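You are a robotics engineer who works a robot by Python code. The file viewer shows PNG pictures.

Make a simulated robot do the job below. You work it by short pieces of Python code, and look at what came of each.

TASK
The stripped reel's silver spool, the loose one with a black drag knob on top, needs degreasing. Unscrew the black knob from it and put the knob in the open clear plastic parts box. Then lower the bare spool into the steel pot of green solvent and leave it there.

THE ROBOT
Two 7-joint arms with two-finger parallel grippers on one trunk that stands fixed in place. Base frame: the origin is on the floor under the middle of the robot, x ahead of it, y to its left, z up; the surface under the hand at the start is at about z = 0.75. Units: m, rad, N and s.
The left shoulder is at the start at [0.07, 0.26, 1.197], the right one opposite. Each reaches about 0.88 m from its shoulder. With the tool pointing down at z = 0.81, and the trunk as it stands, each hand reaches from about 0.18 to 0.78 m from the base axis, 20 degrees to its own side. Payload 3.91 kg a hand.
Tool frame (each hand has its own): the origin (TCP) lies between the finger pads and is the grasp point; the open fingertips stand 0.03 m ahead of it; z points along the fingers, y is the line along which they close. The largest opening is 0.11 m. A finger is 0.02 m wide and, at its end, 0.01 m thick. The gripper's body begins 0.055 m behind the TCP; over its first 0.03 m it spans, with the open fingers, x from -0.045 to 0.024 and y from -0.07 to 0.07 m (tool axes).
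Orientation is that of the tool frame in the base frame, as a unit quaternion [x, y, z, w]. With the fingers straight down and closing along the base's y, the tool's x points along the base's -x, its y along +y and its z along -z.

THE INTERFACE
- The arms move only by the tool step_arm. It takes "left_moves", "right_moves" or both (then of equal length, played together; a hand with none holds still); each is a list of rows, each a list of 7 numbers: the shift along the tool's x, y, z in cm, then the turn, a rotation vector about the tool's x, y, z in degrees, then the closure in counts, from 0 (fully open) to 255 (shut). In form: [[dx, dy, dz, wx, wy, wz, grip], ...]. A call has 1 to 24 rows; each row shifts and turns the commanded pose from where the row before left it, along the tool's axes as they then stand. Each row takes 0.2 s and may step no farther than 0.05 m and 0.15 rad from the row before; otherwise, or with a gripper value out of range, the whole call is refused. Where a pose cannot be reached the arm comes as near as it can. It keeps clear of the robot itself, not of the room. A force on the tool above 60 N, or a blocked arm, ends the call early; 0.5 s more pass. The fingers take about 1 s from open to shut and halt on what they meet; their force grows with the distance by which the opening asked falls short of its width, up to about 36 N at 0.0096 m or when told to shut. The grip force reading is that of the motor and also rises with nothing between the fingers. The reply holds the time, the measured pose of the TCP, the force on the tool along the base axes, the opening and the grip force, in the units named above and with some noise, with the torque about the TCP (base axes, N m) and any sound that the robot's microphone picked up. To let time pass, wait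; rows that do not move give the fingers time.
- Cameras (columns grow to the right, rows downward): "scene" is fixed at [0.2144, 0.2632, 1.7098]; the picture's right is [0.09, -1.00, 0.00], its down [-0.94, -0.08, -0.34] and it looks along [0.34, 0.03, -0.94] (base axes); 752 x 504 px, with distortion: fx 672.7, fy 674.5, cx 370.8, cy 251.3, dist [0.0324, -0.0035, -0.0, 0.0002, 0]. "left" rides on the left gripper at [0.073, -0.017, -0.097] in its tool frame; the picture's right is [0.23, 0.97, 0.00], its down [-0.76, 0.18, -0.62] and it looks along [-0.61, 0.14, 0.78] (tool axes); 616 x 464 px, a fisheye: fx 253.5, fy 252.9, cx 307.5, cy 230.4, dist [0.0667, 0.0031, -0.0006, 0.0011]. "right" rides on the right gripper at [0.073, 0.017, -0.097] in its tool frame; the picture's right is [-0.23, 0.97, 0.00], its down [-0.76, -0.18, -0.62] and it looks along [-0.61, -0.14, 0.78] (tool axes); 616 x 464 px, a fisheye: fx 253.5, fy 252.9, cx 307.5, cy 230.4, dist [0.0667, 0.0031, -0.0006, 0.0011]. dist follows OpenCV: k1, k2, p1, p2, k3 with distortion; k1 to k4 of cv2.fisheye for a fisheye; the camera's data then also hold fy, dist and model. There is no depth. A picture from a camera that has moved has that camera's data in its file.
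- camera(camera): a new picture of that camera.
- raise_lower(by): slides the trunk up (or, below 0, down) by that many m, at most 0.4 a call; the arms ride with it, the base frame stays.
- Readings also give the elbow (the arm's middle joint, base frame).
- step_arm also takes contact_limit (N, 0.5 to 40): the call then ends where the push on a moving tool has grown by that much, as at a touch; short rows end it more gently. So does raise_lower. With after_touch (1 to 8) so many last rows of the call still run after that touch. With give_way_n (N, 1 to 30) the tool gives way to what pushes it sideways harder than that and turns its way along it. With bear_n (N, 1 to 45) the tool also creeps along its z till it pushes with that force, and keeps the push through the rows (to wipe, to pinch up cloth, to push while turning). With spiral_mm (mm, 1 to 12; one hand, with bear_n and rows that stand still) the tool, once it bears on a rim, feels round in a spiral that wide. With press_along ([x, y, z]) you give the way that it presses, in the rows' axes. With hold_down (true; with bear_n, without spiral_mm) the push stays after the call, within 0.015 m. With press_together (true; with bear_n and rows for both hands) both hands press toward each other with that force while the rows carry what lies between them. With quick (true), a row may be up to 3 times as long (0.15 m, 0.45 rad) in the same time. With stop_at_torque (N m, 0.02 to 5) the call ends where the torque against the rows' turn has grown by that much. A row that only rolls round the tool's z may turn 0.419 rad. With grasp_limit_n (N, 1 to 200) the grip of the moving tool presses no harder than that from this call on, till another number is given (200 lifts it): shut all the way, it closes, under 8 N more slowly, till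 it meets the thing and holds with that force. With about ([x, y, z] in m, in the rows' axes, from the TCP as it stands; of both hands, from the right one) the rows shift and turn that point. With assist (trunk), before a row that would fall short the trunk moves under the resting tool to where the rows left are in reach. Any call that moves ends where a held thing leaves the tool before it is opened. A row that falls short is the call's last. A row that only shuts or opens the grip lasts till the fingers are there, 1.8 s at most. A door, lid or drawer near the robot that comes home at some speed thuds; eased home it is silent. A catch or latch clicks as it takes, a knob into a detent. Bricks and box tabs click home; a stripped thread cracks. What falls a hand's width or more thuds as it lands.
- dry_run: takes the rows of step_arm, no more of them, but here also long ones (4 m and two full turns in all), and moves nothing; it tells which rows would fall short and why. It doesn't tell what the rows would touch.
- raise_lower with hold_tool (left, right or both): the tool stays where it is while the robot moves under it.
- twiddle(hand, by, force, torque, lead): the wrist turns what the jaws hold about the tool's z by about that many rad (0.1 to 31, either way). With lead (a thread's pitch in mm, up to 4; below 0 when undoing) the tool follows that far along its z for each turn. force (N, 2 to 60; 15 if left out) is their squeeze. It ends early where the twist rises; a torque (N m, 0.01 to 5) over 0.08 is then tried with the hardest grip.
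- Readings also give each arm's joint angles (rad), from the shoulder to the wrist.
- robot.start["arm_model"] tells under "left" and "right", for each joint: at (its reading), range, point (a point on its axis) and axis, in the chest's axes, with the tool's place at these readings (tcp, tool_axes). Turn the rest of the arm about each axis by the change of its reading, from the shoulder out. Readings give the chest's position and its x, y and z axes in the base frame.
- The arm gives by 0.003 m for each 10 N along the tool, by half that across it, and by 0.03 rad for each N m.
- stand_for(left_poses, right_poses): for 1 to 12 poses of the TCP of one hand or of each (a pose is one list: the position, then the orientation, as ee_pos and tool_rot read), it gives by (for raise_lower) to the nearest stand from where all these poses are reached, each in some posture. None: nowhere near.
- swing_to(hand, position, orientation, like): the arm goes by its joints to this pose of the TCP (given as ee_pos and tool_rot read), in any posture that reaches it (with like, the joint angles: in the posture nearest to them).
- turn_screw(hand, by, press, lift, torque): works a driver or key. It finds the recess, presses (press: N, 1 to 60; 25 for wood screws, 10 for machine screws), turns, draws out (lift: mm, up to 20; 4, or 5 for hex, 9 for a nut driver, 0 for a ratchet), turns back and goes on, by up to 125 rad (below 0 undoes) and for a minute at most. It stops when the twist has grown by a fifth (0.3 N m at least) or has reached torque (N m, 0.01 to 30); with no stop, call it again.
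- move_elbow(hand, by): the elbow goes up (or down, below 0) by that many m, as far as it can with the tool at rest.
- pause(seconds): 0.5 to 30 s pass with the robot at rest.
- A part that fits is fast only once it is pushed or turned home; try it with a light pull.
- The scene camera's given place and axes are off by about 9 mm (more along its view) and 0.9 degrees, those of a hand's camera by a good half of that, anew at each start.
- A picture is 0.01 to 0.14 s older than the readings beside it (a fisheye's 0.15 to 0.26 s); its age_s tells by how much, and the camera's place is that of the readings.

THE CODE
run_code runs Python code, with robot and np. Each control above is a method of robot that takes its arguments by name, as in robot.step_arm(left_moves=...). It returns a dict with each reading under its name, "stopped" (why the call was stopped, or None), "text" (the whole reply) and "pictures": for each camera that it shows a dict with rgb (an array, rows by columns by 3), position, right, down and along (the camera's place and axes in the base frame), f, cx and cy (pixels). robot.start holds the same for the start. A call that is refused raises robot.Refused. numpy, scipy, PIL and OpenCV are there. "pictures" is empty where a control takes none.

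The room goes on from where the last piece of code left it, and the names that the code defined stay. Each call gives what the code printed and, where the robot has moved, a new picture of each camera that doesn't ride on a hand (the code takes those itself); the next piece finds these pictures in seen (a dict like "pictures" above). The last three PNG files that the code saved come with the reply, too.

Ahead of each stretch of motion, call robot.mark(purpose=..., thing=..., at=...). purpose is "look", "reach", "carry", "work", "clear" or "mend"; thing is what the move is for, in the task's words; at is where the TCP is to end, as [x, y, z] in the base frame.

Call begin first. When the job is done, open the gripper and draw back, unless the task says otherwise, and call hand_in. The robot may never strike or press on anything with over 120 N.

Request:
begin()

```text
The code runs in /workdir/runs/start0.
time: 0.0
left_ee_pos: [0.437, 0.4587, 1.2189]
left_tool_rot: [-0.001, 1.0, 0.0, 0.0]
left_force: [0.0, -0.4, 0.1]
left_wrist_torque: [0.02, 0.0, 0.03]
left_opening: 0.11
left_grasp_force: 0.0
left_joint angles: [-0.271, 2.498, 0.328, 1.761, -1.248, 0.84, 2.199]
left_elbow: [0.1801, 0.479, 1.4856]
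right_ee_pos: [0.5212, 0.0768, 1.1086]
right_tool_rot: [-0.001, 1.0, 0.001, 0.0]
right_force: [-0.3, 0.3, -0.5]
right_wrist_torque: [-0.01, 0.02, -0.02]
right_opening: 0.1104
right_grasp_force: 0.0
right_joint angles: [2.306, -0.311, -2.232, 1.29, -0.834, 0.901, -3.004]
right_elbow: [0.3455, -0.1198, 1.4182]
trunk travel left (down, up): [-0.707, 0.233]
chest position: [0.0012, 0.0001, 1.1972]
chest axes: [[1.0, 0.0004, -0.0002], [-0.0004, 1.0, -0.0002], [0.0002, 0.0002, 1.0]]
at 0 s; pictures: scene
```

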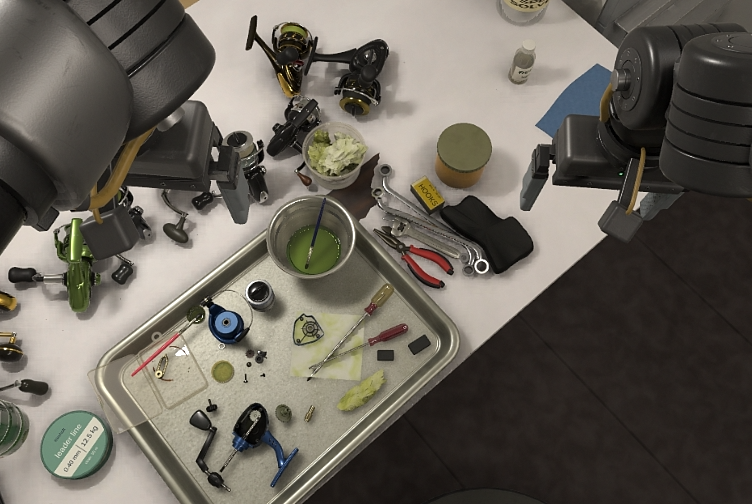

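```python
from PIL import Image
import cv2
print(robot.start.keys())
print(robot.start['arm_model'])
P={}
for c in ['scene','left','right']:
    r=robot.camera(camera=c); P[c]=r['pictures'][c]
    print({k:v for k,v in P[c].items() if k!='rgb'})
def crop(p,box,s,name):
    im=Image.fromarray(np.asarray(p['rgb']).astype('uint8')).crop(box)
    im=im.resize((int(im.width*s),int(im.height*s)),Image.BICUBIC); im.save(name)
crop(P['scene'],(70,180,400,460),3.5,'a.png')
crop(P['left'],(0,0,616,464),2,'b.png')
crop(P['right'],(0,0,616,464),2,'c.png')
```

```text
dict_keys(['stopped', 'text', 'time', 'left_ee_pos', 'left_tool_rot', 'left_force', 'left_wrist_torque', 'left_opening', 'left_grasp_force', 'left_joint angles', 'left_elbow', 'right_ee_pos', 'right_tool_rot', 'right_force', 'right_wrist_torque', 'right_opening', 'right_grasp_force', 'right_joint angles', 'right_elbow', 'trunk travel left (down, up)', 'chest position', 'chest axes', 'pictures', 'arm_model'])
{'left': {'at': [-0.27018, 2.49739, 0.3276, 1.76156, -1.24878, 0.83898, 2.19911], 'range': [[-1.15192, 2.96706], [-0.40143, 2.56563], [-2.56563, 2.56563], [0.03491, 2.51327], [-1.46608, 1.46608], [-2.00713, 2.00713], [-3.00197, 3.00197]], 'point': [[0.0698, 0.1875, 0.0001], [0.0698, 0.2599, 0.0001], [0.094, 0.328, 0.0876], [0.1804, 0.4791, 0.2897], [0.4029, 0.4108, 0.2637], [0.4368, 0.4575, 0.212], [0.4368, 0.4575, 0.157]], 'axis': [[0.0, -1.0, -0.0002], [0.9637, 0.0001, -0.2668], [-0.2133, -0.6004, -0.7708], [0.1584, 0.7572, -0.6337], [-0.3923, -0.5407, -0.7442], [-0.8094, 0.5873, 0.0], [-0.0002, -0.0003, 1.0]], 'slides': [False, False, False, False, False, False, False], 'tcp': [0.4368, 0.4575, 0.022], 'tool_axes': [[-1.0, -0.0006, -0.0002], [-0.0006, 1.0, 0.0003], [0.0002, 0.0003, -1.0]]}, 'right': {'at': [2.30471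, -0.31032, -2.23263, 1.28997, -0.83462, 0.90111, -3.00424], 'range': [[-1.15192, 2.96706], [-0.40143, 2.56563], [-2.56563, 2.56563], [0.03491, 2.51327], [-1.46608, 1.46608], [-2.00713, 2.00713], [-3.00197, 3.00197]], 'point': [[0.0698, -0.1881, 0.0], [0.0698, -0.2604, 0.0], [0.1501, -0.2258, 0.0724], [0.3445, -0.1217, 0.2223], [0.461, 0.0681, 0.15], [0.5212, 0.0765, 0.1019], [0.5212, 0.0765, 0.0469]], 'axis': [[0.0, -1.0, -0.0002], [0.67, 0.0002, -0.7424], [0.7069, 0.3052, 0.638], [-0.6678, 0.585, 0.4601], [0.6147, 0.085, 0.7841], [-0.1374, 0.9905, 0.0003], [0.0002, 0.0004, -1.0]], 'slides': [False, False, False, False, False, False, False], 'tcp': [0.5212, 0.0766, -0.0881], 'tool_axes': [[-1.0, -0.0005, -0.0002], [-0.0005, 1.0, 0.0004], [0.0002, 0.0004, -1.0]]}}
{'position': array([0.2144, 0.2632, 1.7098]), 'right': array([ 0.089, -0.996,  0.   ]), 'down': array([-0.9352, -0.0836, -0.3442]), 'along': array([ 0.3428,  0.0306, -0.9389]), 'f': 672.7, 'cx': 370.8, 'cy': 251.3, 'fy': 674.5, 'dist': array([ 0.0324, -0.0035, -0.    ,  0.0002,  0.    ]), 'model': 'radial', 'age_s': 0.055}
{'position': array([0.3632, 0.442 , 1.3153]), 'right': array([-0.2279,  0.9736, -0.0013]), 'down': array([0.7609, 0.1789, 0.6237]), 'along': array([ 0.6075,  0.1412, -0.7816]), 'f': 253.5, 'cx': 307.5, 'cy': 230.4, 'fy': 252.9, 'dist': array([ 0.0667,  0.0031, -0.0006,  0.0011]), 'model': 'fisheye', 'age_s': 0.192}
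{'position': array([0.4482, 0.0936, 1.2064]), 'right': array([ 2.240e-01,  9.746e-01, -2.000e-04]), 'down': array([ 0.762 , -0.175 ,  0.6234]), 'along': array([ 0.6076, -0.1397, -0.7818]), 'f': 253.5, 'cx': 307.5, 'cy': 230.4, 'fy': 252.9, 'dist': array([ 0.0667,  0.0031, -0.0006,  0.0011]), 'model': 'fisheye', 'age_s': 0.162}
at 0 s; pictures: a.png, b.png, c.png
```

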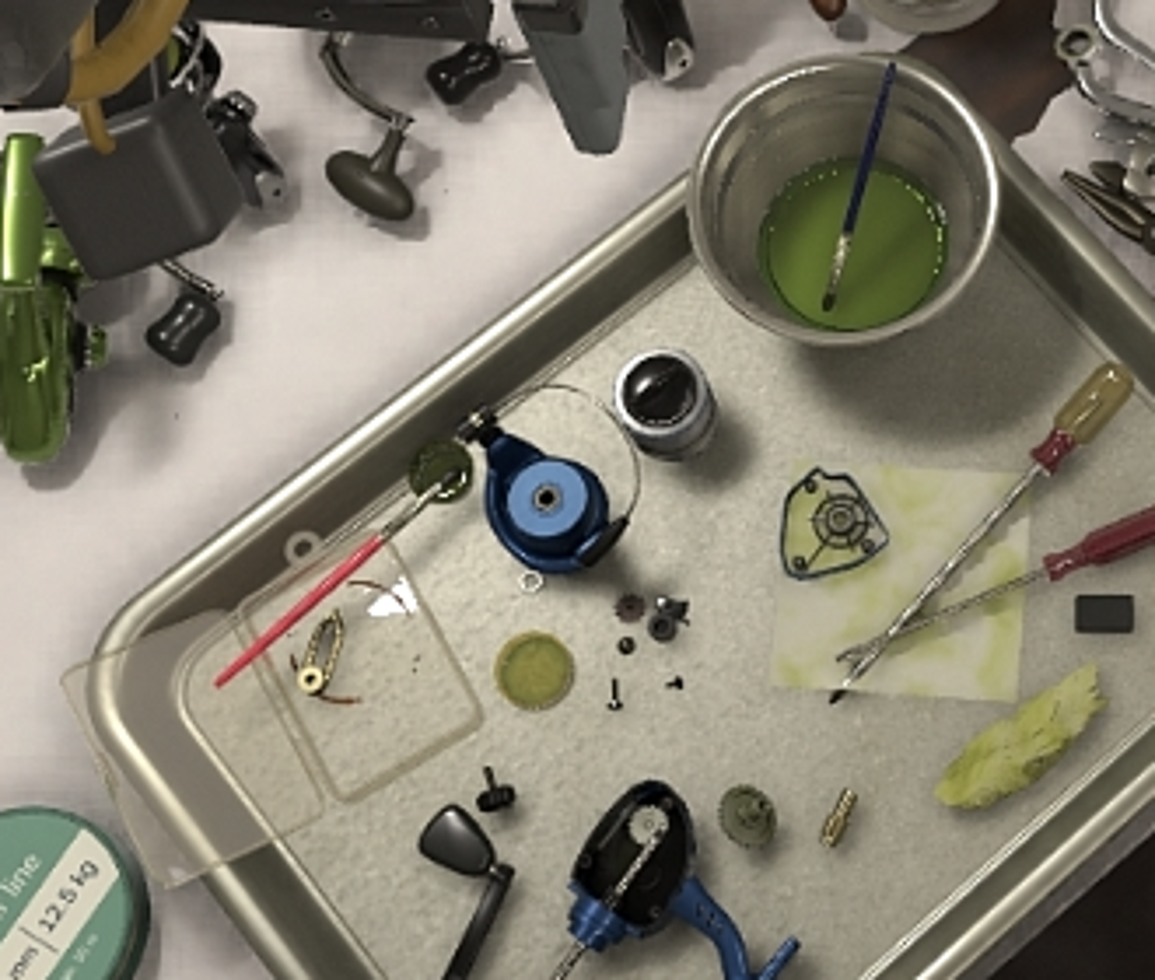

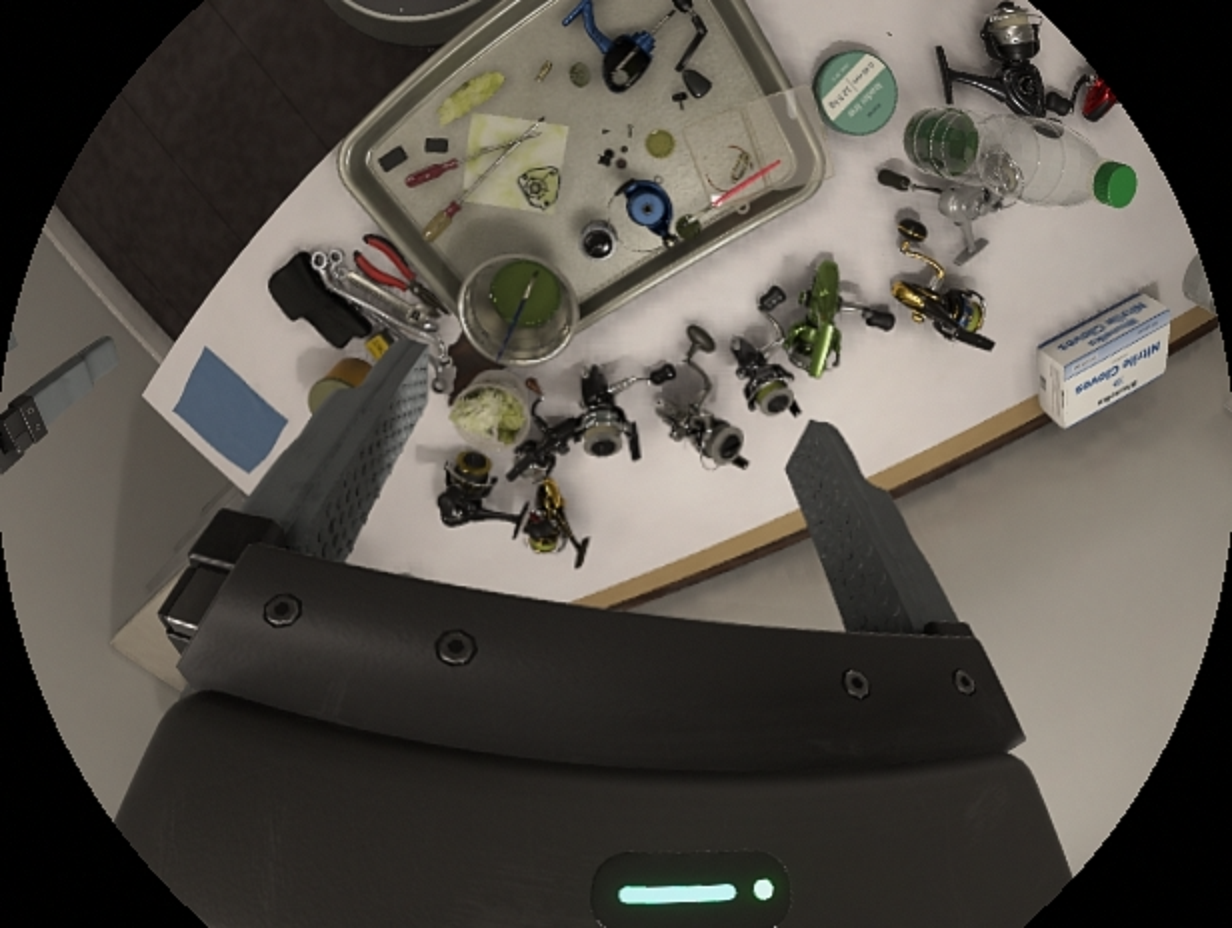

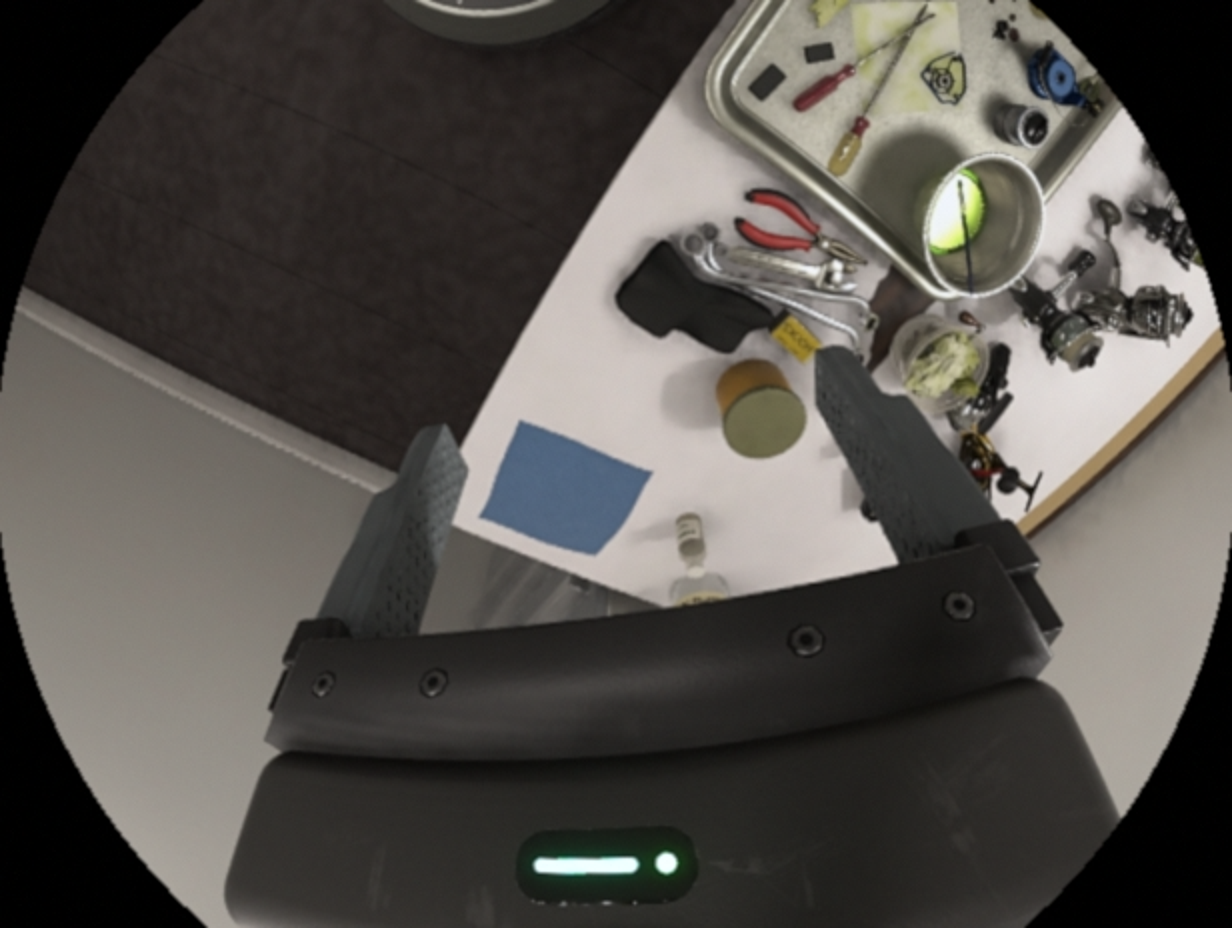

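```python
from scipy.spatial.transform import Rotation as R
from scipy.optimize import least_squares
def snap(c,n=4):
    ps=[robot.camera(camera=c)['pictures'][c] for _ in range(n)]
    p=dict(ps[-1]); p['rgb']=np.mean([np.asarray(q['rgb'],float) for q in ps],0).round().astype('uint8')
    for k in ['position','right','down','along']: p[k]=np.mean([q[k] for q in ps],0)
    return p
def Kof(p): return np.array([[p['f'],0,p['cx']],[0,p.get('fy',p['f']),p['cy']],[0,0,1.]])
def Rof(p):
    M=np.array([p['right'],p['down'],p['along']]).T
    u,s,v=np.linalg.svd(M); return u@v
def ray(p,uv):
    a=np.array(uv,float).reshape(-1,1,2)
    if p['model']=='fisheye':
        K=Kof(p); x=(a[:,0,0]-K[0,2])/K[0,0]; y=(a[:,0,1]-K[1,2])/K[1,1]
        td=np.hypot(x,y); t=td.copy(); k=p['dist']
        for _ in range(30): t=td/(1+k[0]*t**2+k[1]*t**4+k[2]*t**6+k[3]*t**8)
        d=np.c_[x/np.maximum(td,1e-9)*np.sin(t),y/np.maximum(td,1e-9)*np.sin(t),np.cos(t)]
    else:
        n=cv2.undistortPoints(a,Kof(p),np.array(p['dist']))[:,0]; d=np.c_[n,np.ones(len(n))]
    d=d@Rof(p).T; d/=np.linalg.norm(d,axis=1)[:,None]
    return d[0] if len(d)==1 else d
def proj(p,X):
    X=np.array(X,float).reshape(-1,3); c=(X-p['position'])@Rof(p); K=Kof(p); k=p['dist']
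    if p['model']=='fisheye':
        r=np.hypot(c[:,0],c[:,1]); t=np.arctan2(r,c[:,2]); td=t*(1+k[0]*t**2+k[1]*t**4+k[2]*t**6+k[3]*t**8)
        o=np.c_[K[0,0]*td*c[:,0]/r+K[0,2],K[1,1]*td*c[:,1]/r+K[1,2]]
    else:
        o=cv2.projectPoints(c.reshape(-1,1,3),np.zeros(3),np.zeros(3),K,np.array(k))[0][:,0]
    return o[0] if len(o)==1 else o
def onz(p,uv,z):
    d=ray(p,uv); return p['position']+d*(z-p['position'][2])/d[2]
def tri(obs):
    A=np.zeros((3,3));b=np.zeros(3)
    for p,uv in obs:
        d=ray(p,uv);M=np.eye(3)-np.outer(d,d);A+=M;b+=M@p['position']
    X=np.linalg.solve(A,b); return X,[np.round(proj(p,X)-uv,1) for p,uv in obs]
from PIL import ImageDraw
def zoom(p,box,s,name,grid=10,pts=None,gamma=1.0):
    a=np.asarray(p['rgb']).astype(float)
    a=(255*(a/255)**gamma).astype('uint8')
    im=Image.fromarray(a).crop(box)
    im=im.resize((int(im.width*s),int(im.height*s)),Image.BICUBIC)
    d=ImageDraw.Draw(im)
    if grid:
        for x in range((box[0]//grid+1)*grid,box[2],grid):
            X=(x+.5-box[0])*s; d.line([X,0,X,8],fill='red'); d.text((X-8,9),str(x),fill='red')
        for y in range((box[1]//grid+1)*grid,box[3],grid):
            Y=(y+.5-box[1])*s; d.line([0,Y,8,Y],fill='red'); d.text((10,Y-5),str(y),fill='red')
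    if pts is not None:
        for u,v in np.array(pts).reshape(-1,2):
            X=(u+.5-box[0])*s;Y=(v+.5-box[1])*s; d.ellipse([X-1.5,Y-1.5,X+1.5,Y+1.5],fill='magenta')
    im.save(name)
P0={c:snap(c,6) for c in ['scene','left','right']}
zoom(P0['scene'],(190,260,300,360),9,'a.png')
zoom(P0['left'],(270,70,360,150),11,'b.png')
zoom(P0['right'],(475,10,565,90),11,'c.png')
```

```text
at 0 s; pictures: a.png, b.png, c.png
```

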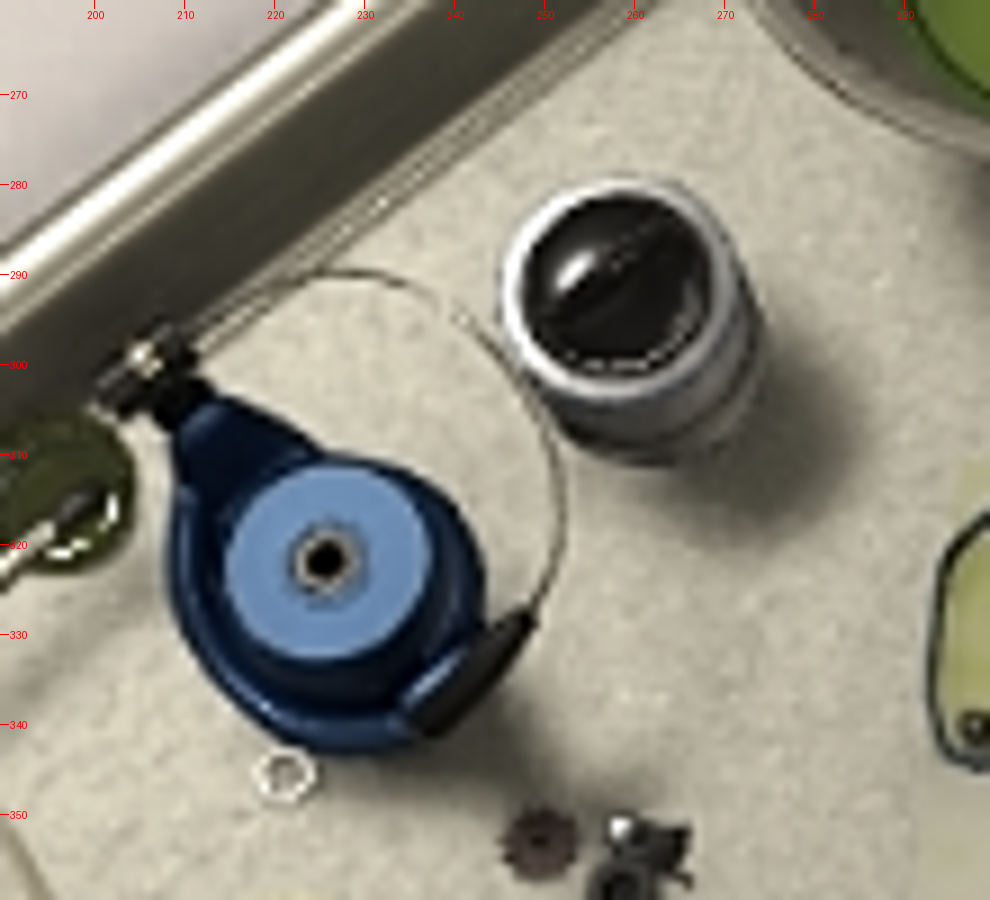

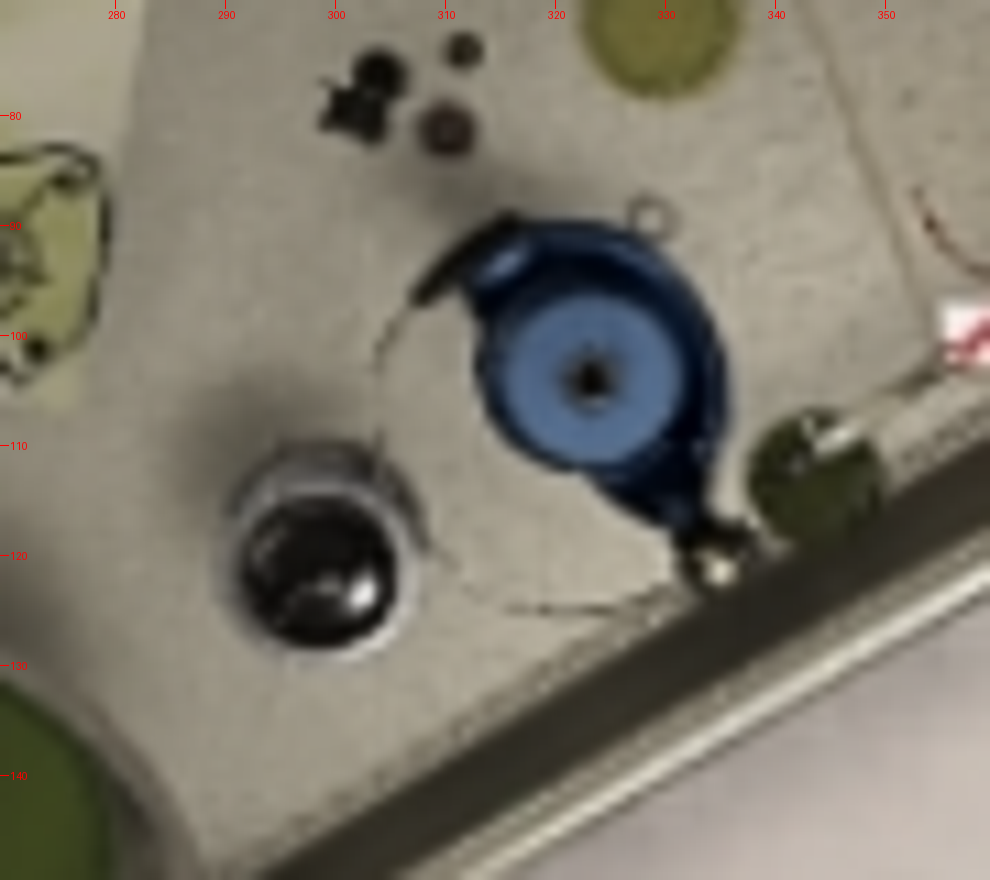

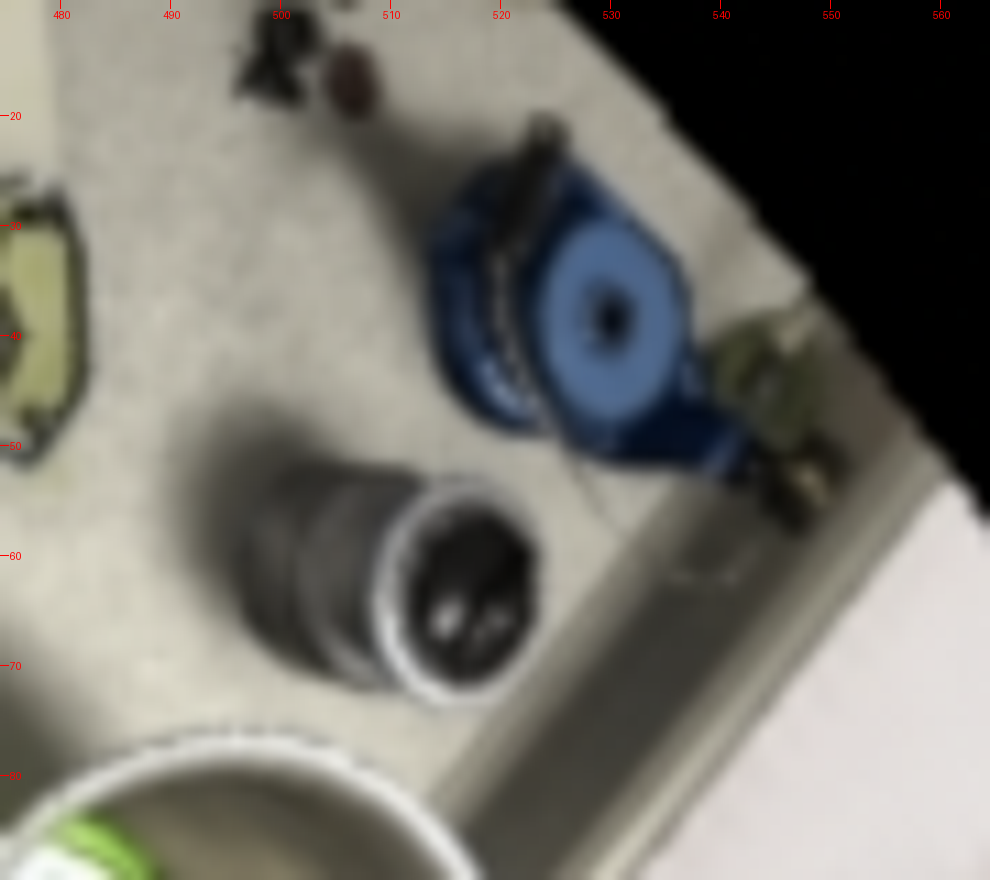

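```python
S,L,Rr=P0['scene'],P0['left'],P0['right']
pts={'rotor':[(225.5,321.7),(323.2,104),(530,38.5)],
'spooltop':[(258.3,291.7),(298.5,121.3),(516.2,63.4)],
'gear':[(249.4,353.3),(310.1,81.3),(506.5,17)],
}
for k,v in pts.items():
    print(k,tri(list(zip([S,L,Rr],v))), tri(list(zip([L,Rr],v[1:]))))
zoom(S,(255,180,375,295),8,'a.png')
zoom(L,(215,110,305,195),11,'b.png')
zoom(Rr,(445,65,535,160),10,'c.png')
```

```text
rotor (array([0.44501716, 0.49488956, 0.77079631]), [array([-1.1, -8.9]), array([ 0.6, -3.8]), array([-1.6, -2.4])]) (array([0.45063332, 0.49477528, 0.77605402]), [array([ 0. , -0.8]), array([0.2, 0.9])])
spooltop (array([0.489785  , 0.45236081, 0.78433935]), [array([-1.4, -8.9]), array([ 0.2, -3.9]), array([-1.4, -2.5])]) (array([0.49540934, 0.45336307, 0.78802275]), [array([ 0. , -0.8]), array([0.2, 0.9])])
gear (array([0.40784689, 0.45908572, 0.74607653]), [array([-1.3, -9.1]), array([ 0.9, -3.7]), array([-2.2, -2.4])]) (array([0.41392154, 0.45865537, 0.75328936]), [array([ 0. , -0.7]), array([0.2, 0.8])])
at 0 s; pictures: a.png, b.png, c.png
```

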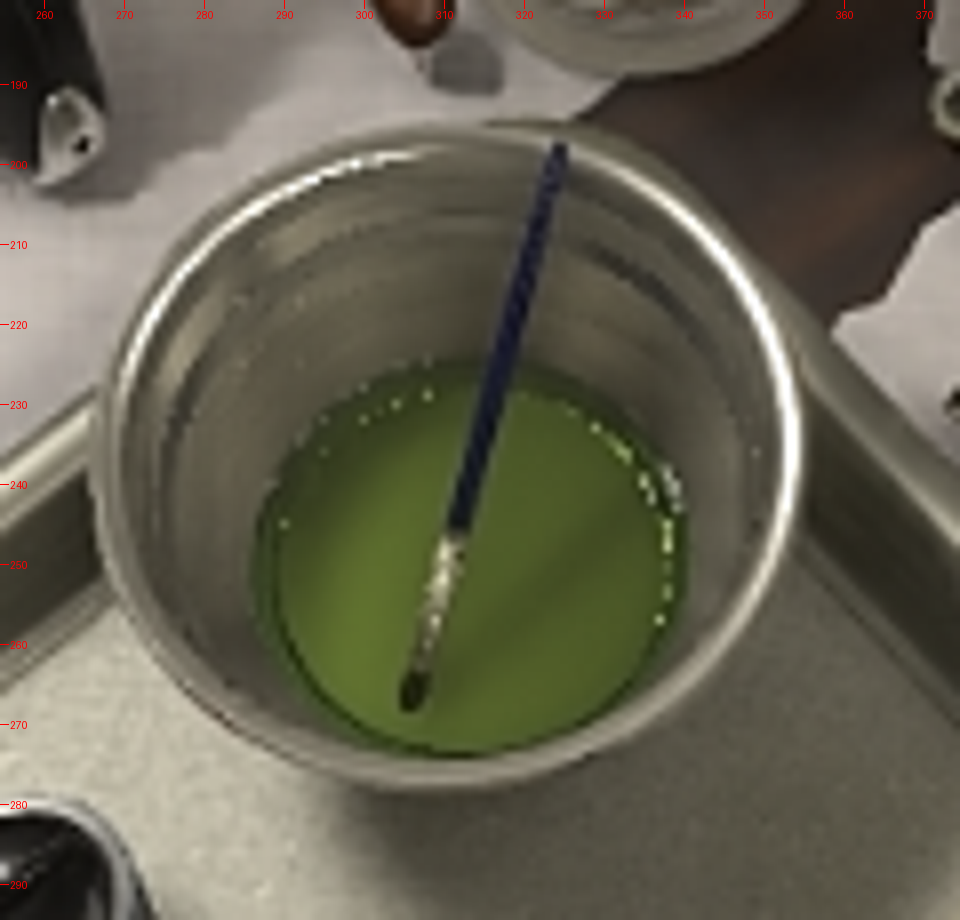

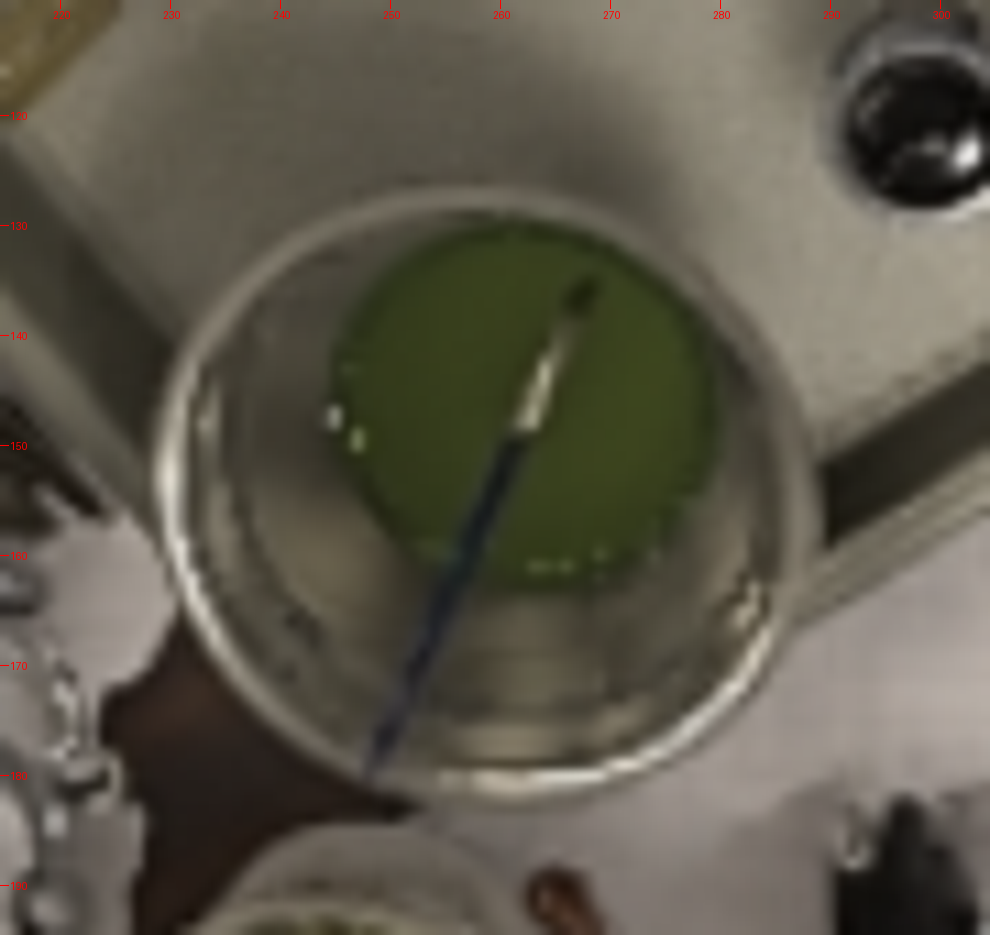

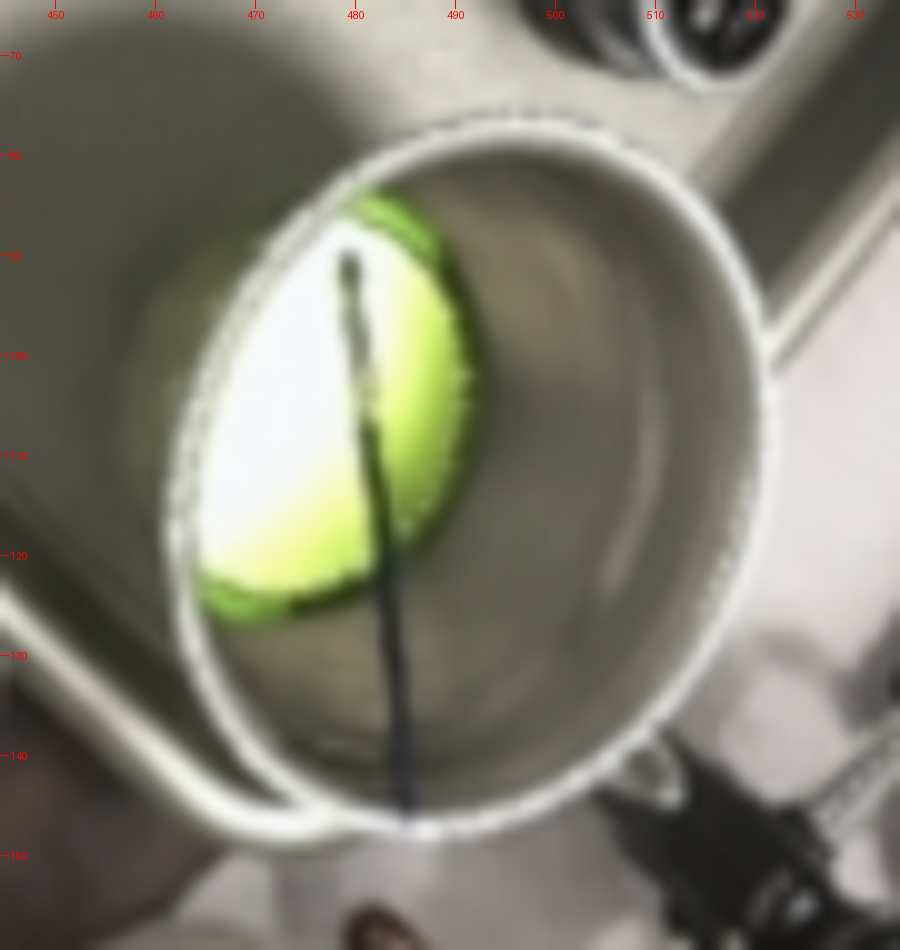

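```python
np.set_printoptions(precision=4,suppress=True,linewidth=160)
print('brush top',tri([(L,(248,180)),(Rr,(485,146))]))
print('brush tip',tri([(L,(268,135.2)),(Rr,(479.2,89.5))]))
print('brush ferr',tri([(L,(262,148.7)),(Rr,(481.3,106.5))]))
def fitcircle(obs,x0):
    def f(x):
        return np.concatenate([[np.linalg.norm(onz(p,uv,x[2])[:2]-x[:2])-x[3] for uv in uvs] for p,uvs in obs])
    s=least_squares(f,x0); return s.x,np.abs(s.fun).max()
print('rim',fitcircle([(L,[(228.7,153),(258,126.3),(289,156),(261,182.3),(238,134),(281,175),(237,173)]),(Rr,[(496,75.8),(522.3,106),(487,148.5),(461,117),(473,87),(511,136),(515,85)])],[.56,.38,.83,.06]))
for uv in [(139,353),(181,329),(208,385),(168,409)]: print('box',onz(S,uv,.765))
for uv in [(380,100),(357,108),(340,60),(371,51)]: print('boxL',onz(L,uv,.765))

def state(n=5):
    rs=[robot.camera(camera='scene') for _ in range(n)]
    return rs
r=robot.camera(camera='scene'); print(r.keys()); print(r['text'])
def Rdown(az):  # closing axis (tool y) azimuth in degrees
    return R.from_euler('z',az-90,degrees=True)*R.from_quat([0,1,0,0])
def Rside(az,pitch=0):  # tool z horizontal at azimuth az, camera on top; pitch>0 points up
    a=np.radians(az);p=np.radians(pitch); z=np.array([np.cos(a)*np.cos(p),np.sin(a)*np.cos(p),np.sin(p)]); y=np.array([np.sin(a),-np.cos(a),0]); x=np.cross(y,z)
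    return R.from_matrix(np.c_[x,y,z])
def cnt(op): return float(np.clip(255*(1-op/0.11),0,255))
def torows(p0,R0,poses):
    rows=[]
    for p,Q,g in poses:
        rows.append([*(R0.inv().apply(p-p0)*100),*np.degrees((R0.inv()*Q).as_rotvec()),g]); p0,R0=p,Q
    return [[float(v) for v in r] for r in rows]
def ease(t): return t*t*(3-2*t)
def line(p0,R0,g0,p1,R1,g1,n):
    p0=np.array(p0);p1=np.array(p1); rv=(R0.inv()*R1).as_rotvec()
    return [(p0+(p1-p0)*ease(t),R0*R.from_rotvec(rv*ease(t)),g0+(g1-g0)*ease(t)) for t in np.arange(1,n+1)/n]
pr=np.array(robot.start['right_ee_pos']);Qr=R.from_quat(robot.start['right_tool_rot'])
pl=np.array(robot.start['left_ee_pos']);Ql=R.from_quat(robot.start['left_tool_rot'])
for az in [55,70,85]:
    rows=torows(pr,Qr,line(pr,Qr,0,[.45,.26,.93],Rside(az),cnt(.07),24))
    print(az,np.degrees((Qr.inv()*Rside(az)).magnitude()),robot.dry_run(right_moves=rows)['text'])
```

```text
brush top (array([0.634 , 0.3717, 0.8235]), [array([ 0.1, -1.4]), array([0.4, 1.7])])
brush tip (array([0.5472, 0.394 , 0.7592]), [array([ 0.1, -1.2]), array([0.4, 1.4])])
brush ferr (array([0.5746, 0.3874, 0.7782]), [array([ 0.1, -1.1]), array([0.3, 1.3])])
rim (array([0.5775, 0.3867, 0.8159, 0.0646]), np.float64(0.0031078126226177297))
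box [0.3783 0.6064 0.765 ]
box [0.4175 0.5541 0.765 ]
box [0.3425 0.5019 0.765 ]
box [0.3057 0.5507 0.765 ]
boxL [0.413  0.6098 0.765 ]
boxL [0.4438 0.5676 0.765 ]
boxL [0.3575 0.5056 0.765 ]
boxL [0.3223 0.5598 0.765 ]
dict_keys(['stopped', 'text', 'taken', 'pictures'])
taken
55 141.88640996865263 every row is in reach
70 132.14512140412023 every row is in reach
85 122.92759612844375 every row is in reach
at 0 s; pictures: scene
```

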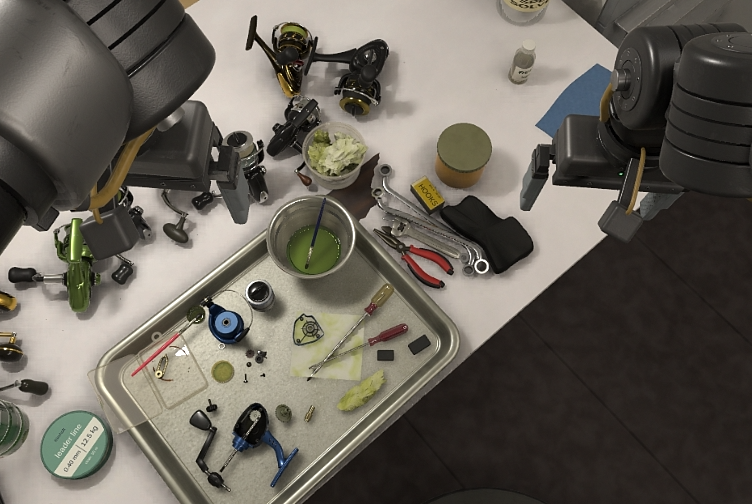

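```python
AM=robot.start['arm_model']
def fk(h,q,chest=np.array([0.0012,0.0001,1.1972])):
    m=AM[h]; Rm=np.eye(3); t=np.zeros(3); pts=[]
    for i in range(7):
        a=np.array(m['axis'][i]); a/=np.linalg.norm(a); p=np.array(m['point'][i])
        pts.append(Rm@p+t+chest)
        Ri=R.from_rotvec(a*(q[i]-m['at'][i])).as_matrix()
        t=t+Rm@(p-Ri@p); Rm=Rm@Ri
    return Rm@np.array(m['tcp'])+t+chest, R.from_matrix(Rm@np.array(m['tool_axes']).T), np.array(pts)
def ik(h,p,Q,q0,w=1e-3,mid=0):
    rg=np.array(AM[h]['range']); q0=np.clip(q0,rg[:,0]+.011,rg[:,1]-.011)
    def f(q):
        a,b,_=fk(h,q); return np.r_[a-p,0.3*(b.inv()*Q).as_rotvec(),w*(q-q0),mid*(q-rg.mean(1))/(rg[:,1]-rg[:,0])]
    s=least_squares(f,q0,bounds=(rg[:,0]+.01,rg[:,1]-.01)); return s.x,np.linalg.norm(s.fun[:6])
for az in [60,72,85]:
    q=np.array(robot.start['right_joint angles'])
    for i,(p,Q,g) in enumerate(line(pr,Qr,0,[.44,.26,.91],Rside(az),0,16)):
        q,e=ik('right',p,Q,q,mid=1e-3)
        if i%4==3: print(az,q,round(e,4),fk('right',q)[2][3])
q=np.array(robot.start['left_joint angles'])
for p,az in [([.495,.453,.95],41),([.495,.453,.82],41),([.445,.275,.97],41),([.37,.55,.82],41),([.57,.37,.81],0)]:
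    q,e=ik('left',np.array(p),Rdown(az),q); print(q,round(e,4),fk('left',q)[2][3])
rows=torows(pl,Ql,line(pl,Ql,0,[.495,.453,.82],Rdown(41),cnt(.055),16))
print(robot.dry_run(left_moves=rows))
```

```text
60 [ 2.1443 -0.1581 -2.0824  1.3822 -0.7097  0.7479 -2.6663] 0.0 [ 0.3895 -0.1742  1.385 ]
60 [ 1.6761  0.0873 -1.8151  1.6401 -0.4349  0.1481 -2.1999] 0.0 [ 0.4492 -0.2634  1.2297]
60 [ 1.0474  0.0723 -1.6868  1.6917  0.1164 -0.3864 -2.3125] 0.0 [ 0.398  -0.257   1.0044]
60 [ 0.7081 -0.0563 -1.6102  1.5497  0.4572 -0.3639 -2.5176] 0.0 [ 0.3147 -0.2082  0.9108]
72 [ 2.1477 -0.1801 -2.104   1.3477 -0.7098  0.8022 -2.6962] 0.0 [ 0.3875 -0.1664  1.3845]
72 [ 1.6881  0.0573 -1.8267  1.5467 -0.4556  0.3275 -2.2483] 0.0 [ 0.4488 -0.2522  1.2339]
72 [ 1.1042  0.0825 -1.6691  1.6146 -0.02   -0.1399 -2.2324] 0.0 [ 0.4087 -0.2608  1.0238]
72 [ 0.7922 -0.0071 -1.5855  1.5199  0.2366 -0.1794 -2.3636] 0.0 [ 0.34   -0.2267  0.9314]
85 [ 2.1524 -0.2059 -2.1302  1.3111 -0.7085  0.8595 -2.7283] 0.0 [ 0.385  -0.1573  1.3841]
85 [ 1.7058  0.0103 -1.8522  1.4357 -0.4795  0.5186 -2.3058] 0.0 [ 0.4474 -0.2345  1.2397]
85 [ 1.1622  0.0628 -1.6672  1.4937 -0.1258  0.144  -2.195 ] 0.0 [ 0.4182 -0.2533  1.0437]
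85 [ 0.8826  0.0038 -1.5804  1.4272  0.0649  0.0797 -2.2512] 0.0 [ 0.3632 -0.2308  0.9566]
[-0.8629  2.4059  0.3154  1.8085 -0.7602  0.3369  1.6003] 0.0 [0.3082 0.5068 1.3616]
[-1.1419  2.5556  0.0939  1.7233 -0.3198  0.2052  1.7096] 0.008 [0.372  0.4668 1.3011]
[-0.9622  2.5556  0.7578  2.1743 -0.9376  0.1785  2.1537] 0.0 [0.3522 0.4514 1.3659]
[-1.0159  1.9467  0.2943  1.8591 -0.7974 -0.0051  1.2483] 0.0 [0.2118 0.6087 1.2498]
[-1.1419  2.5556  0.3451  1.7118 -0.4849  0.2006  1.0396] 0.0655 [0.3751 0.4605 1.3044]
{'stopped': None, 'text': 'every row is in reach', 'every row is in reach': '', 'pictures': {}}
at 0 s; pictures: scene
```

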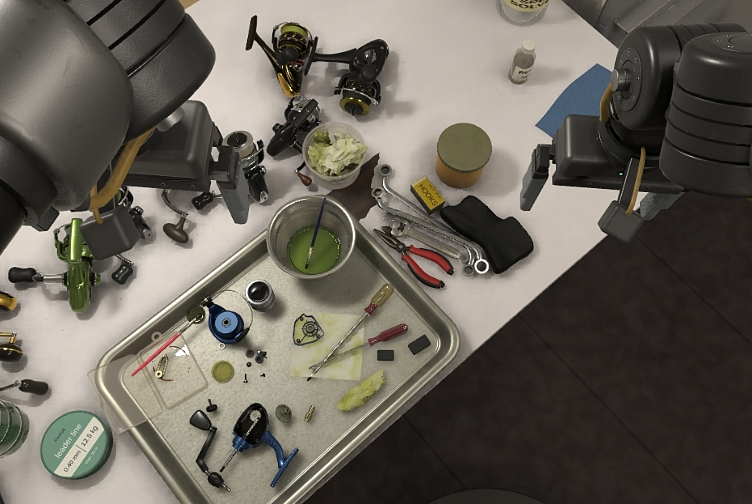

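```python
route=[([.495,.453,.95],41),([.495,.453,.82],41),([.495,.453,.93],41),([.445,.275,.97],41),([.37,.55,.9],41),([.37,.55,.79],41),([.445,.275,1.0],0),([.445,.275,.95],0),([.575,.37,.92],0),([.575,.37,.80],0)]
rows=torows(pl,Ql,[(np.array(p),Rdown(a),0) for p,a in route])
print(robot.dry_run(left_moves=rows)['text'])
for dz in [0,-.1,-.15,-.2]:
    q=np.array(robot.start['left_joint angles']); print(dz)
    for p,az in route:
        q,e=ik('left',np.array(p)-[0,0,dz],Rdown(az),q,mid=2e-3); print('  ',q,round(e,4),fk('left',q)[2][3]+[0,0,dz])
print('other')
q=np.array([1.2,.8,-1.2,1.7,0,0,0.])
for p,az in route:
    q,e=ik('left',np.array(p),Rdown(az),q,mid=2e-3); print('  ',q,round(e,4),fk('left',q)[2][3])
```

```text
left hand would fall short: row 2, 10 (row 2: joint 1, 2 at its end (1 is at the shoulder); short by 0.004 m and 0.0 rad; another posture of the arm reaches the last pose; with assist the robot looks for a place from which the rows are in reach)
0
   [-0.8577  2.4168  0.296   1.8102 -0.7398  0.3411  1.607 ] 0.0 [0.3092 0.504  1.3642]
   [-1.1419  2.5556  0.0939  1.7233 -0.3198  0.2052  1.7096] 0.008 [0.372  0.4668 1.3011]
   [-0.8729  2.5302  0.112   1.8146 -0.5008  0.3438  1.6823] 0.0 [0.3297 0.4743 1.3742]
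   [-0.9622  2.5556  0.7579  2.1743 -0.9377  0.1785  2.1537] 0.0 [0.3522 0.4515 1.3659]
   [-0.623   1.9983  0.0644  1.9621 -0.8939  0.1078  1.2967] 0.0 [0.1887 0.6035 1.3082]
   [-1.1042  2.0518  0.1782  1.8197 -0.5833  0.0029  1.2911] 0.0 [0.2454 0.5929 1.2511]
   [-0.8821  2.5555  0.7606  2.1809 -0.9493  0.2552  1.4422] 0.0 [0.3378 0.4514 1.3879]
   [-1.018   2.5553  0.7594  2.1647 -0.9327  0.1295  1.4318] 0.0 [0.3611 0.4515 1.3499]
   [-1.1419  2.5556  0.6403  1.5638 -0.882   0.356   0.9375] 0.004 [0.3774 0.4538 1.3101]
   [-1.1419  2.5556  0.3289  1.7117 -0.4607  0.1946  1.0391] 0.0753 [0.3749 0.4609 1.3041]
-0.1
   [-0.6301  2.4616  0.2743  1.8068 -0.8545  0.5359  1.5741] 0.0 [0.2716 0.4914 1.3218]
   [-0.9307  2.422   0.2877  1.795  -0.6847  0.2964  1.6149] 0.0 [0.3216 0.5027 1.247 ]
   [-0.663   2.4687  0.2439  1.8183 -0.7935  0.5013  1.597 ] 0.0 [0.2797 0.4899 1.3158]
   [-0.7147  2.5556  0.7847  2.1594 -0.9974  0.4445  2.1387] 0.0 [0.3021 0.4509 1.3303]
   [-0.2961  2.0979 -0.0358  2.009  -1.0253  0.3044  1.3105] 0.0 [0.1558 0.5876 1.2695]
   [-0.6586  2.0329  0.0251  1.9567 -0.8138  0.1035  1.3082] 0.0 [0.1991 0.5983 1.2124]
   [-0.6559  2.5556  0.807   2.1341 -1.0345  0.5261  1.4012] 0.0 [0.2878 0.4505 1.344 ]
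   [-0.7589  2.5556  0.7746  2.1709 -0.9793  0.3897  1.433 ] 0.0 [0.3123 0.4511 1.3196]
   [-0.9773  2.5556  0.7098  1.5507 -1.076   0.4946  0.8759] 0.0 [0.3548 0.4524 1.2605]
   [-1.1419  2.5556  0.5769  1.5943 -0.7939  0.3297  0.9668] 0.013 [0.377  0.4551 1.2088]
-0.15
   [-0.5372  2.5051  0.2587  1.7706 -0.9015  0.6499  1.5384] 0.0 [0.2548 0.4785 1.2975]
   [-0.8021  2.436   0.2667  1.8189 -0.7375  0.3813  1.6125] 0.0 [0.3026 0.4991 1.2298]
   [-0.5631  2.509   0.2255  1.7926 -0.8355  0.6134  1.5702] 0.0 [0.2616 0.4781 1.2928]
   [-0.6225  2.5556  0.8269  2.1115 -1.0674  0.5793  2.0961] 0.0 [0.2792 0.4502 1.3015]
   [-0.1923  2.1355 -0.0059  1.9931 -1.1266  0.4106  1.2861] 0.0 [0.1401 0.5797 1.2401]
   [-0.4711  2.0425 -0.0072  1.993  -0.9335  0.1824  1.3117] 0.0 [0.1765 0.5971 1.1864]
   [-0.5835  2.5555  0.8684  2.0686 -1.134   0.6552  1.3392] 0.0 [0.2686 0.4495 1.3104]
   [-0.656   2.5556  0.8071  2.1341 -1.0346  0.5261  1.4012] 0.0 [0.2878 0.4505 1.294 ]
   [-0.9222  2.5556  0.7845  1.5026 -1.2193  0.5524  0.8025] 0.0 [0.3451 0.4509 1.2277]
   [-1.102   2.5534  0.6788  1.556  -0.9575  0.3942  0.9159] 0.0 [0.3724 0.4537 1.173 ]
-0.2
   [-0.4646  2.5556  0.2493  1.7083 -0.9615  0.7688  1.4789] 0.0 [0.241  0.4628 1.2696]
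   [-0.6869  2.4568  0.2566  1.8198 -0.795   0.4781  1.5975] 0.0 [0.2832 0.4932 1.2088]
   [-0.4824  2.5556  0.2147  1.7419 -0.888   0.7317  1.5229] 0.0 [0.2457 0.4637 1.2659]
   [-0.5659  2.5556  0.9047  2.0333 -1.1924  0.7016  2.0183] 0.0 [0.2634 0.4489 1.2646]
   [-0.1286  2.157   0.0776  1.9466 -1.2677  0.5089  1.2329] 0.0 [0.1287 0.5738 1.203 ]
   [-0.3218  2.0547  0.0066  2.0052 -1.0637  0.2733  1.3029] 0.0 [0.1561 0.5948 1.1548]
   [-0.5582  2.5556  0.9818  1.9681 -1.3121  0.76    1.2311] 0.0 [0.2601 0.4477 1.2678]
   [-0.5834  2.5556  0.8681  2.0686 -1.1338  0.6552  1.3392] 0.0 [0.2686 0.4495 1.2604]
   [-0.9147  2.5556  0.9369  1.397  -1.444   0.5645  0.6733] 0.0 [0.343  0.4484 1.1836]
   [-1.0391  2.5313  0.7676  1.5462 -1.1027  0.44    0.8653] 0.0 [0.3602 0.4592 1.1416]
other
   [ 1.8046  1.0202 -1.8689  1.7197 -1.456   0.1059  1.4031] 0.0 [0.2902 0.567  1.2402]
   [ 1.494   0.9841 -1.8666  1.5967 -1.2121 -0.0514  1.3253] 0.0 [0.3038 0.5587 1.1704]
   [ 1.7139  1.0258 -1.7992  1.7051 -1.4561  0.0594  1.3899] 0.0 [0.2917 0.568  1.222 ]
   [ 1.7993  0.7473 -1.754   2.1556 -1.4561  0.1246  2.1158] 0.0 [0.3628 0.4949 1.2594]
   [ 1.6005  1.4358 -1.7205  1.9115 -1.4561 -0.0361  1.1889] 0.0 [0.1523 0.6308 1.1951]
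   [ 1.2564  1.3598 -1.7225  1.767  -1.1304 -0.1502  1.0942] 0.0 [0.1733 0.6236 1.1591]
   [ 1.891   0.7446 -1.7704  2.1635 -1.4561  0.2052  1.4073] 0.0 [0.3566 0.4941 1.2855]
   [ 1.7918  0.7395 -1.8261  2.1476 -1.3942  0.0796  1.3944] 0.0 [0.3652 0.4929 1.2554]
   [ 1.7508  0.7063 -1.9657  1.4617 -1.3095  0.1658  0.7502] 0.0 [0.3746 0.4839 1.2404]
   [ 1.5024  0.6615 -1.9661  1.3149 -1.1336  0.055   0.6766] 0.0 [0.3856 0.4699 1.1638]
at 0 s; pictures: scene
```

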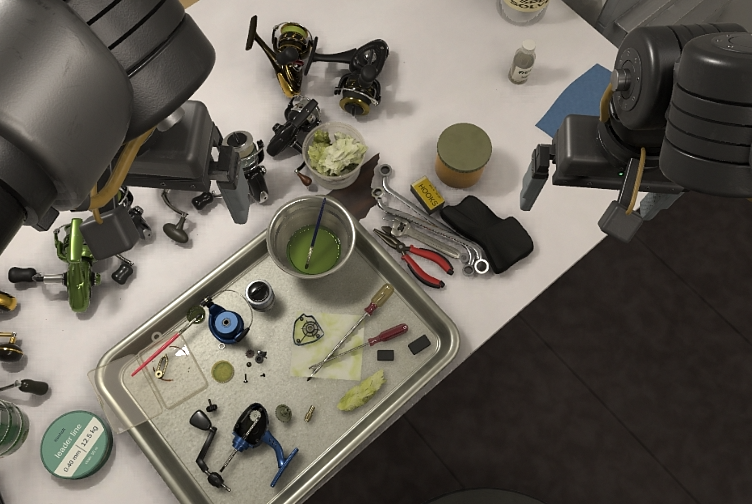

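```python
robot.mark(purpose="reach",thing="black drag knob on the silver spool",at=[0.437,0.459,1.049])
r=robot.raise_lower(by=-0.17); print(r['text']); last=r
P1={c:snap(c,6) for c in ['scene','left','right']}
zoom(P1['left'],(0,0,616,464),2,'b.png',50)
zoom(P1['right'],(0,0,616,464),2,'c.png',50)
zoom(P1['left'],(200,60,380,200),6,'a.png')
def cur(h): return np.array(last[h+'_ee_pos']),R.from_quat(last[h+'_tool_rot'])
pl,Ql=cur('left');pr,Qr=cur('right')
rows=torows(pl,Ql,[(np.array(p),Rdown(a),0) for p,a in route])
print(robot.dry_run(left_moves=rows)['text'])
```

```text
time: 2.7
left_ee_pos: [0.4371, 0.4587, 1.049]
left_tool_rot: [-0.001, 1.0, 0.0, 0.0]
left_force: [-0.1, 0.0, -0.6]
left_wrist_torque: [0.0, 0.01, 0.04]
left_opening: 0.11
left_grasp_force: 0.1
left_joint angles: [-0.271, 2.499, 0.326, 1.758, -1.25, 0.841, 2.196]
left_elbow: [0.1796, 0.4788, 1.3145]
right_ee_pos: [0.5222, 0.0764, 0.9397]
right_tool_rot: [0.0, 1.0, 0.001, 0.0]
right_force: [0.1, -0.3, 0.0]
right_wrist_torque: [-0.01, 0.02, 0.01]
right_opening: 0.1104
right_grasp_force: 0.1
right_joint angles: [2.306, -0.311, -2.232, 1.29, -0.834, 0.901, -3.004]
right_elbow: [0.3451, -0.1191, 1.2487]
trunk travel left (down, up): [-0.537, 0.403]
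chest position: [-0.0009, -0.0004, 1.0276]
chest axes: [[1.0, 0.0, 0.0], [0.0, 1.0, -0.0001], [0.0, 0.0001, 1.0]]
every row is in reach
at 3 s; pictures: scene, b.png, c.png, a.png
```

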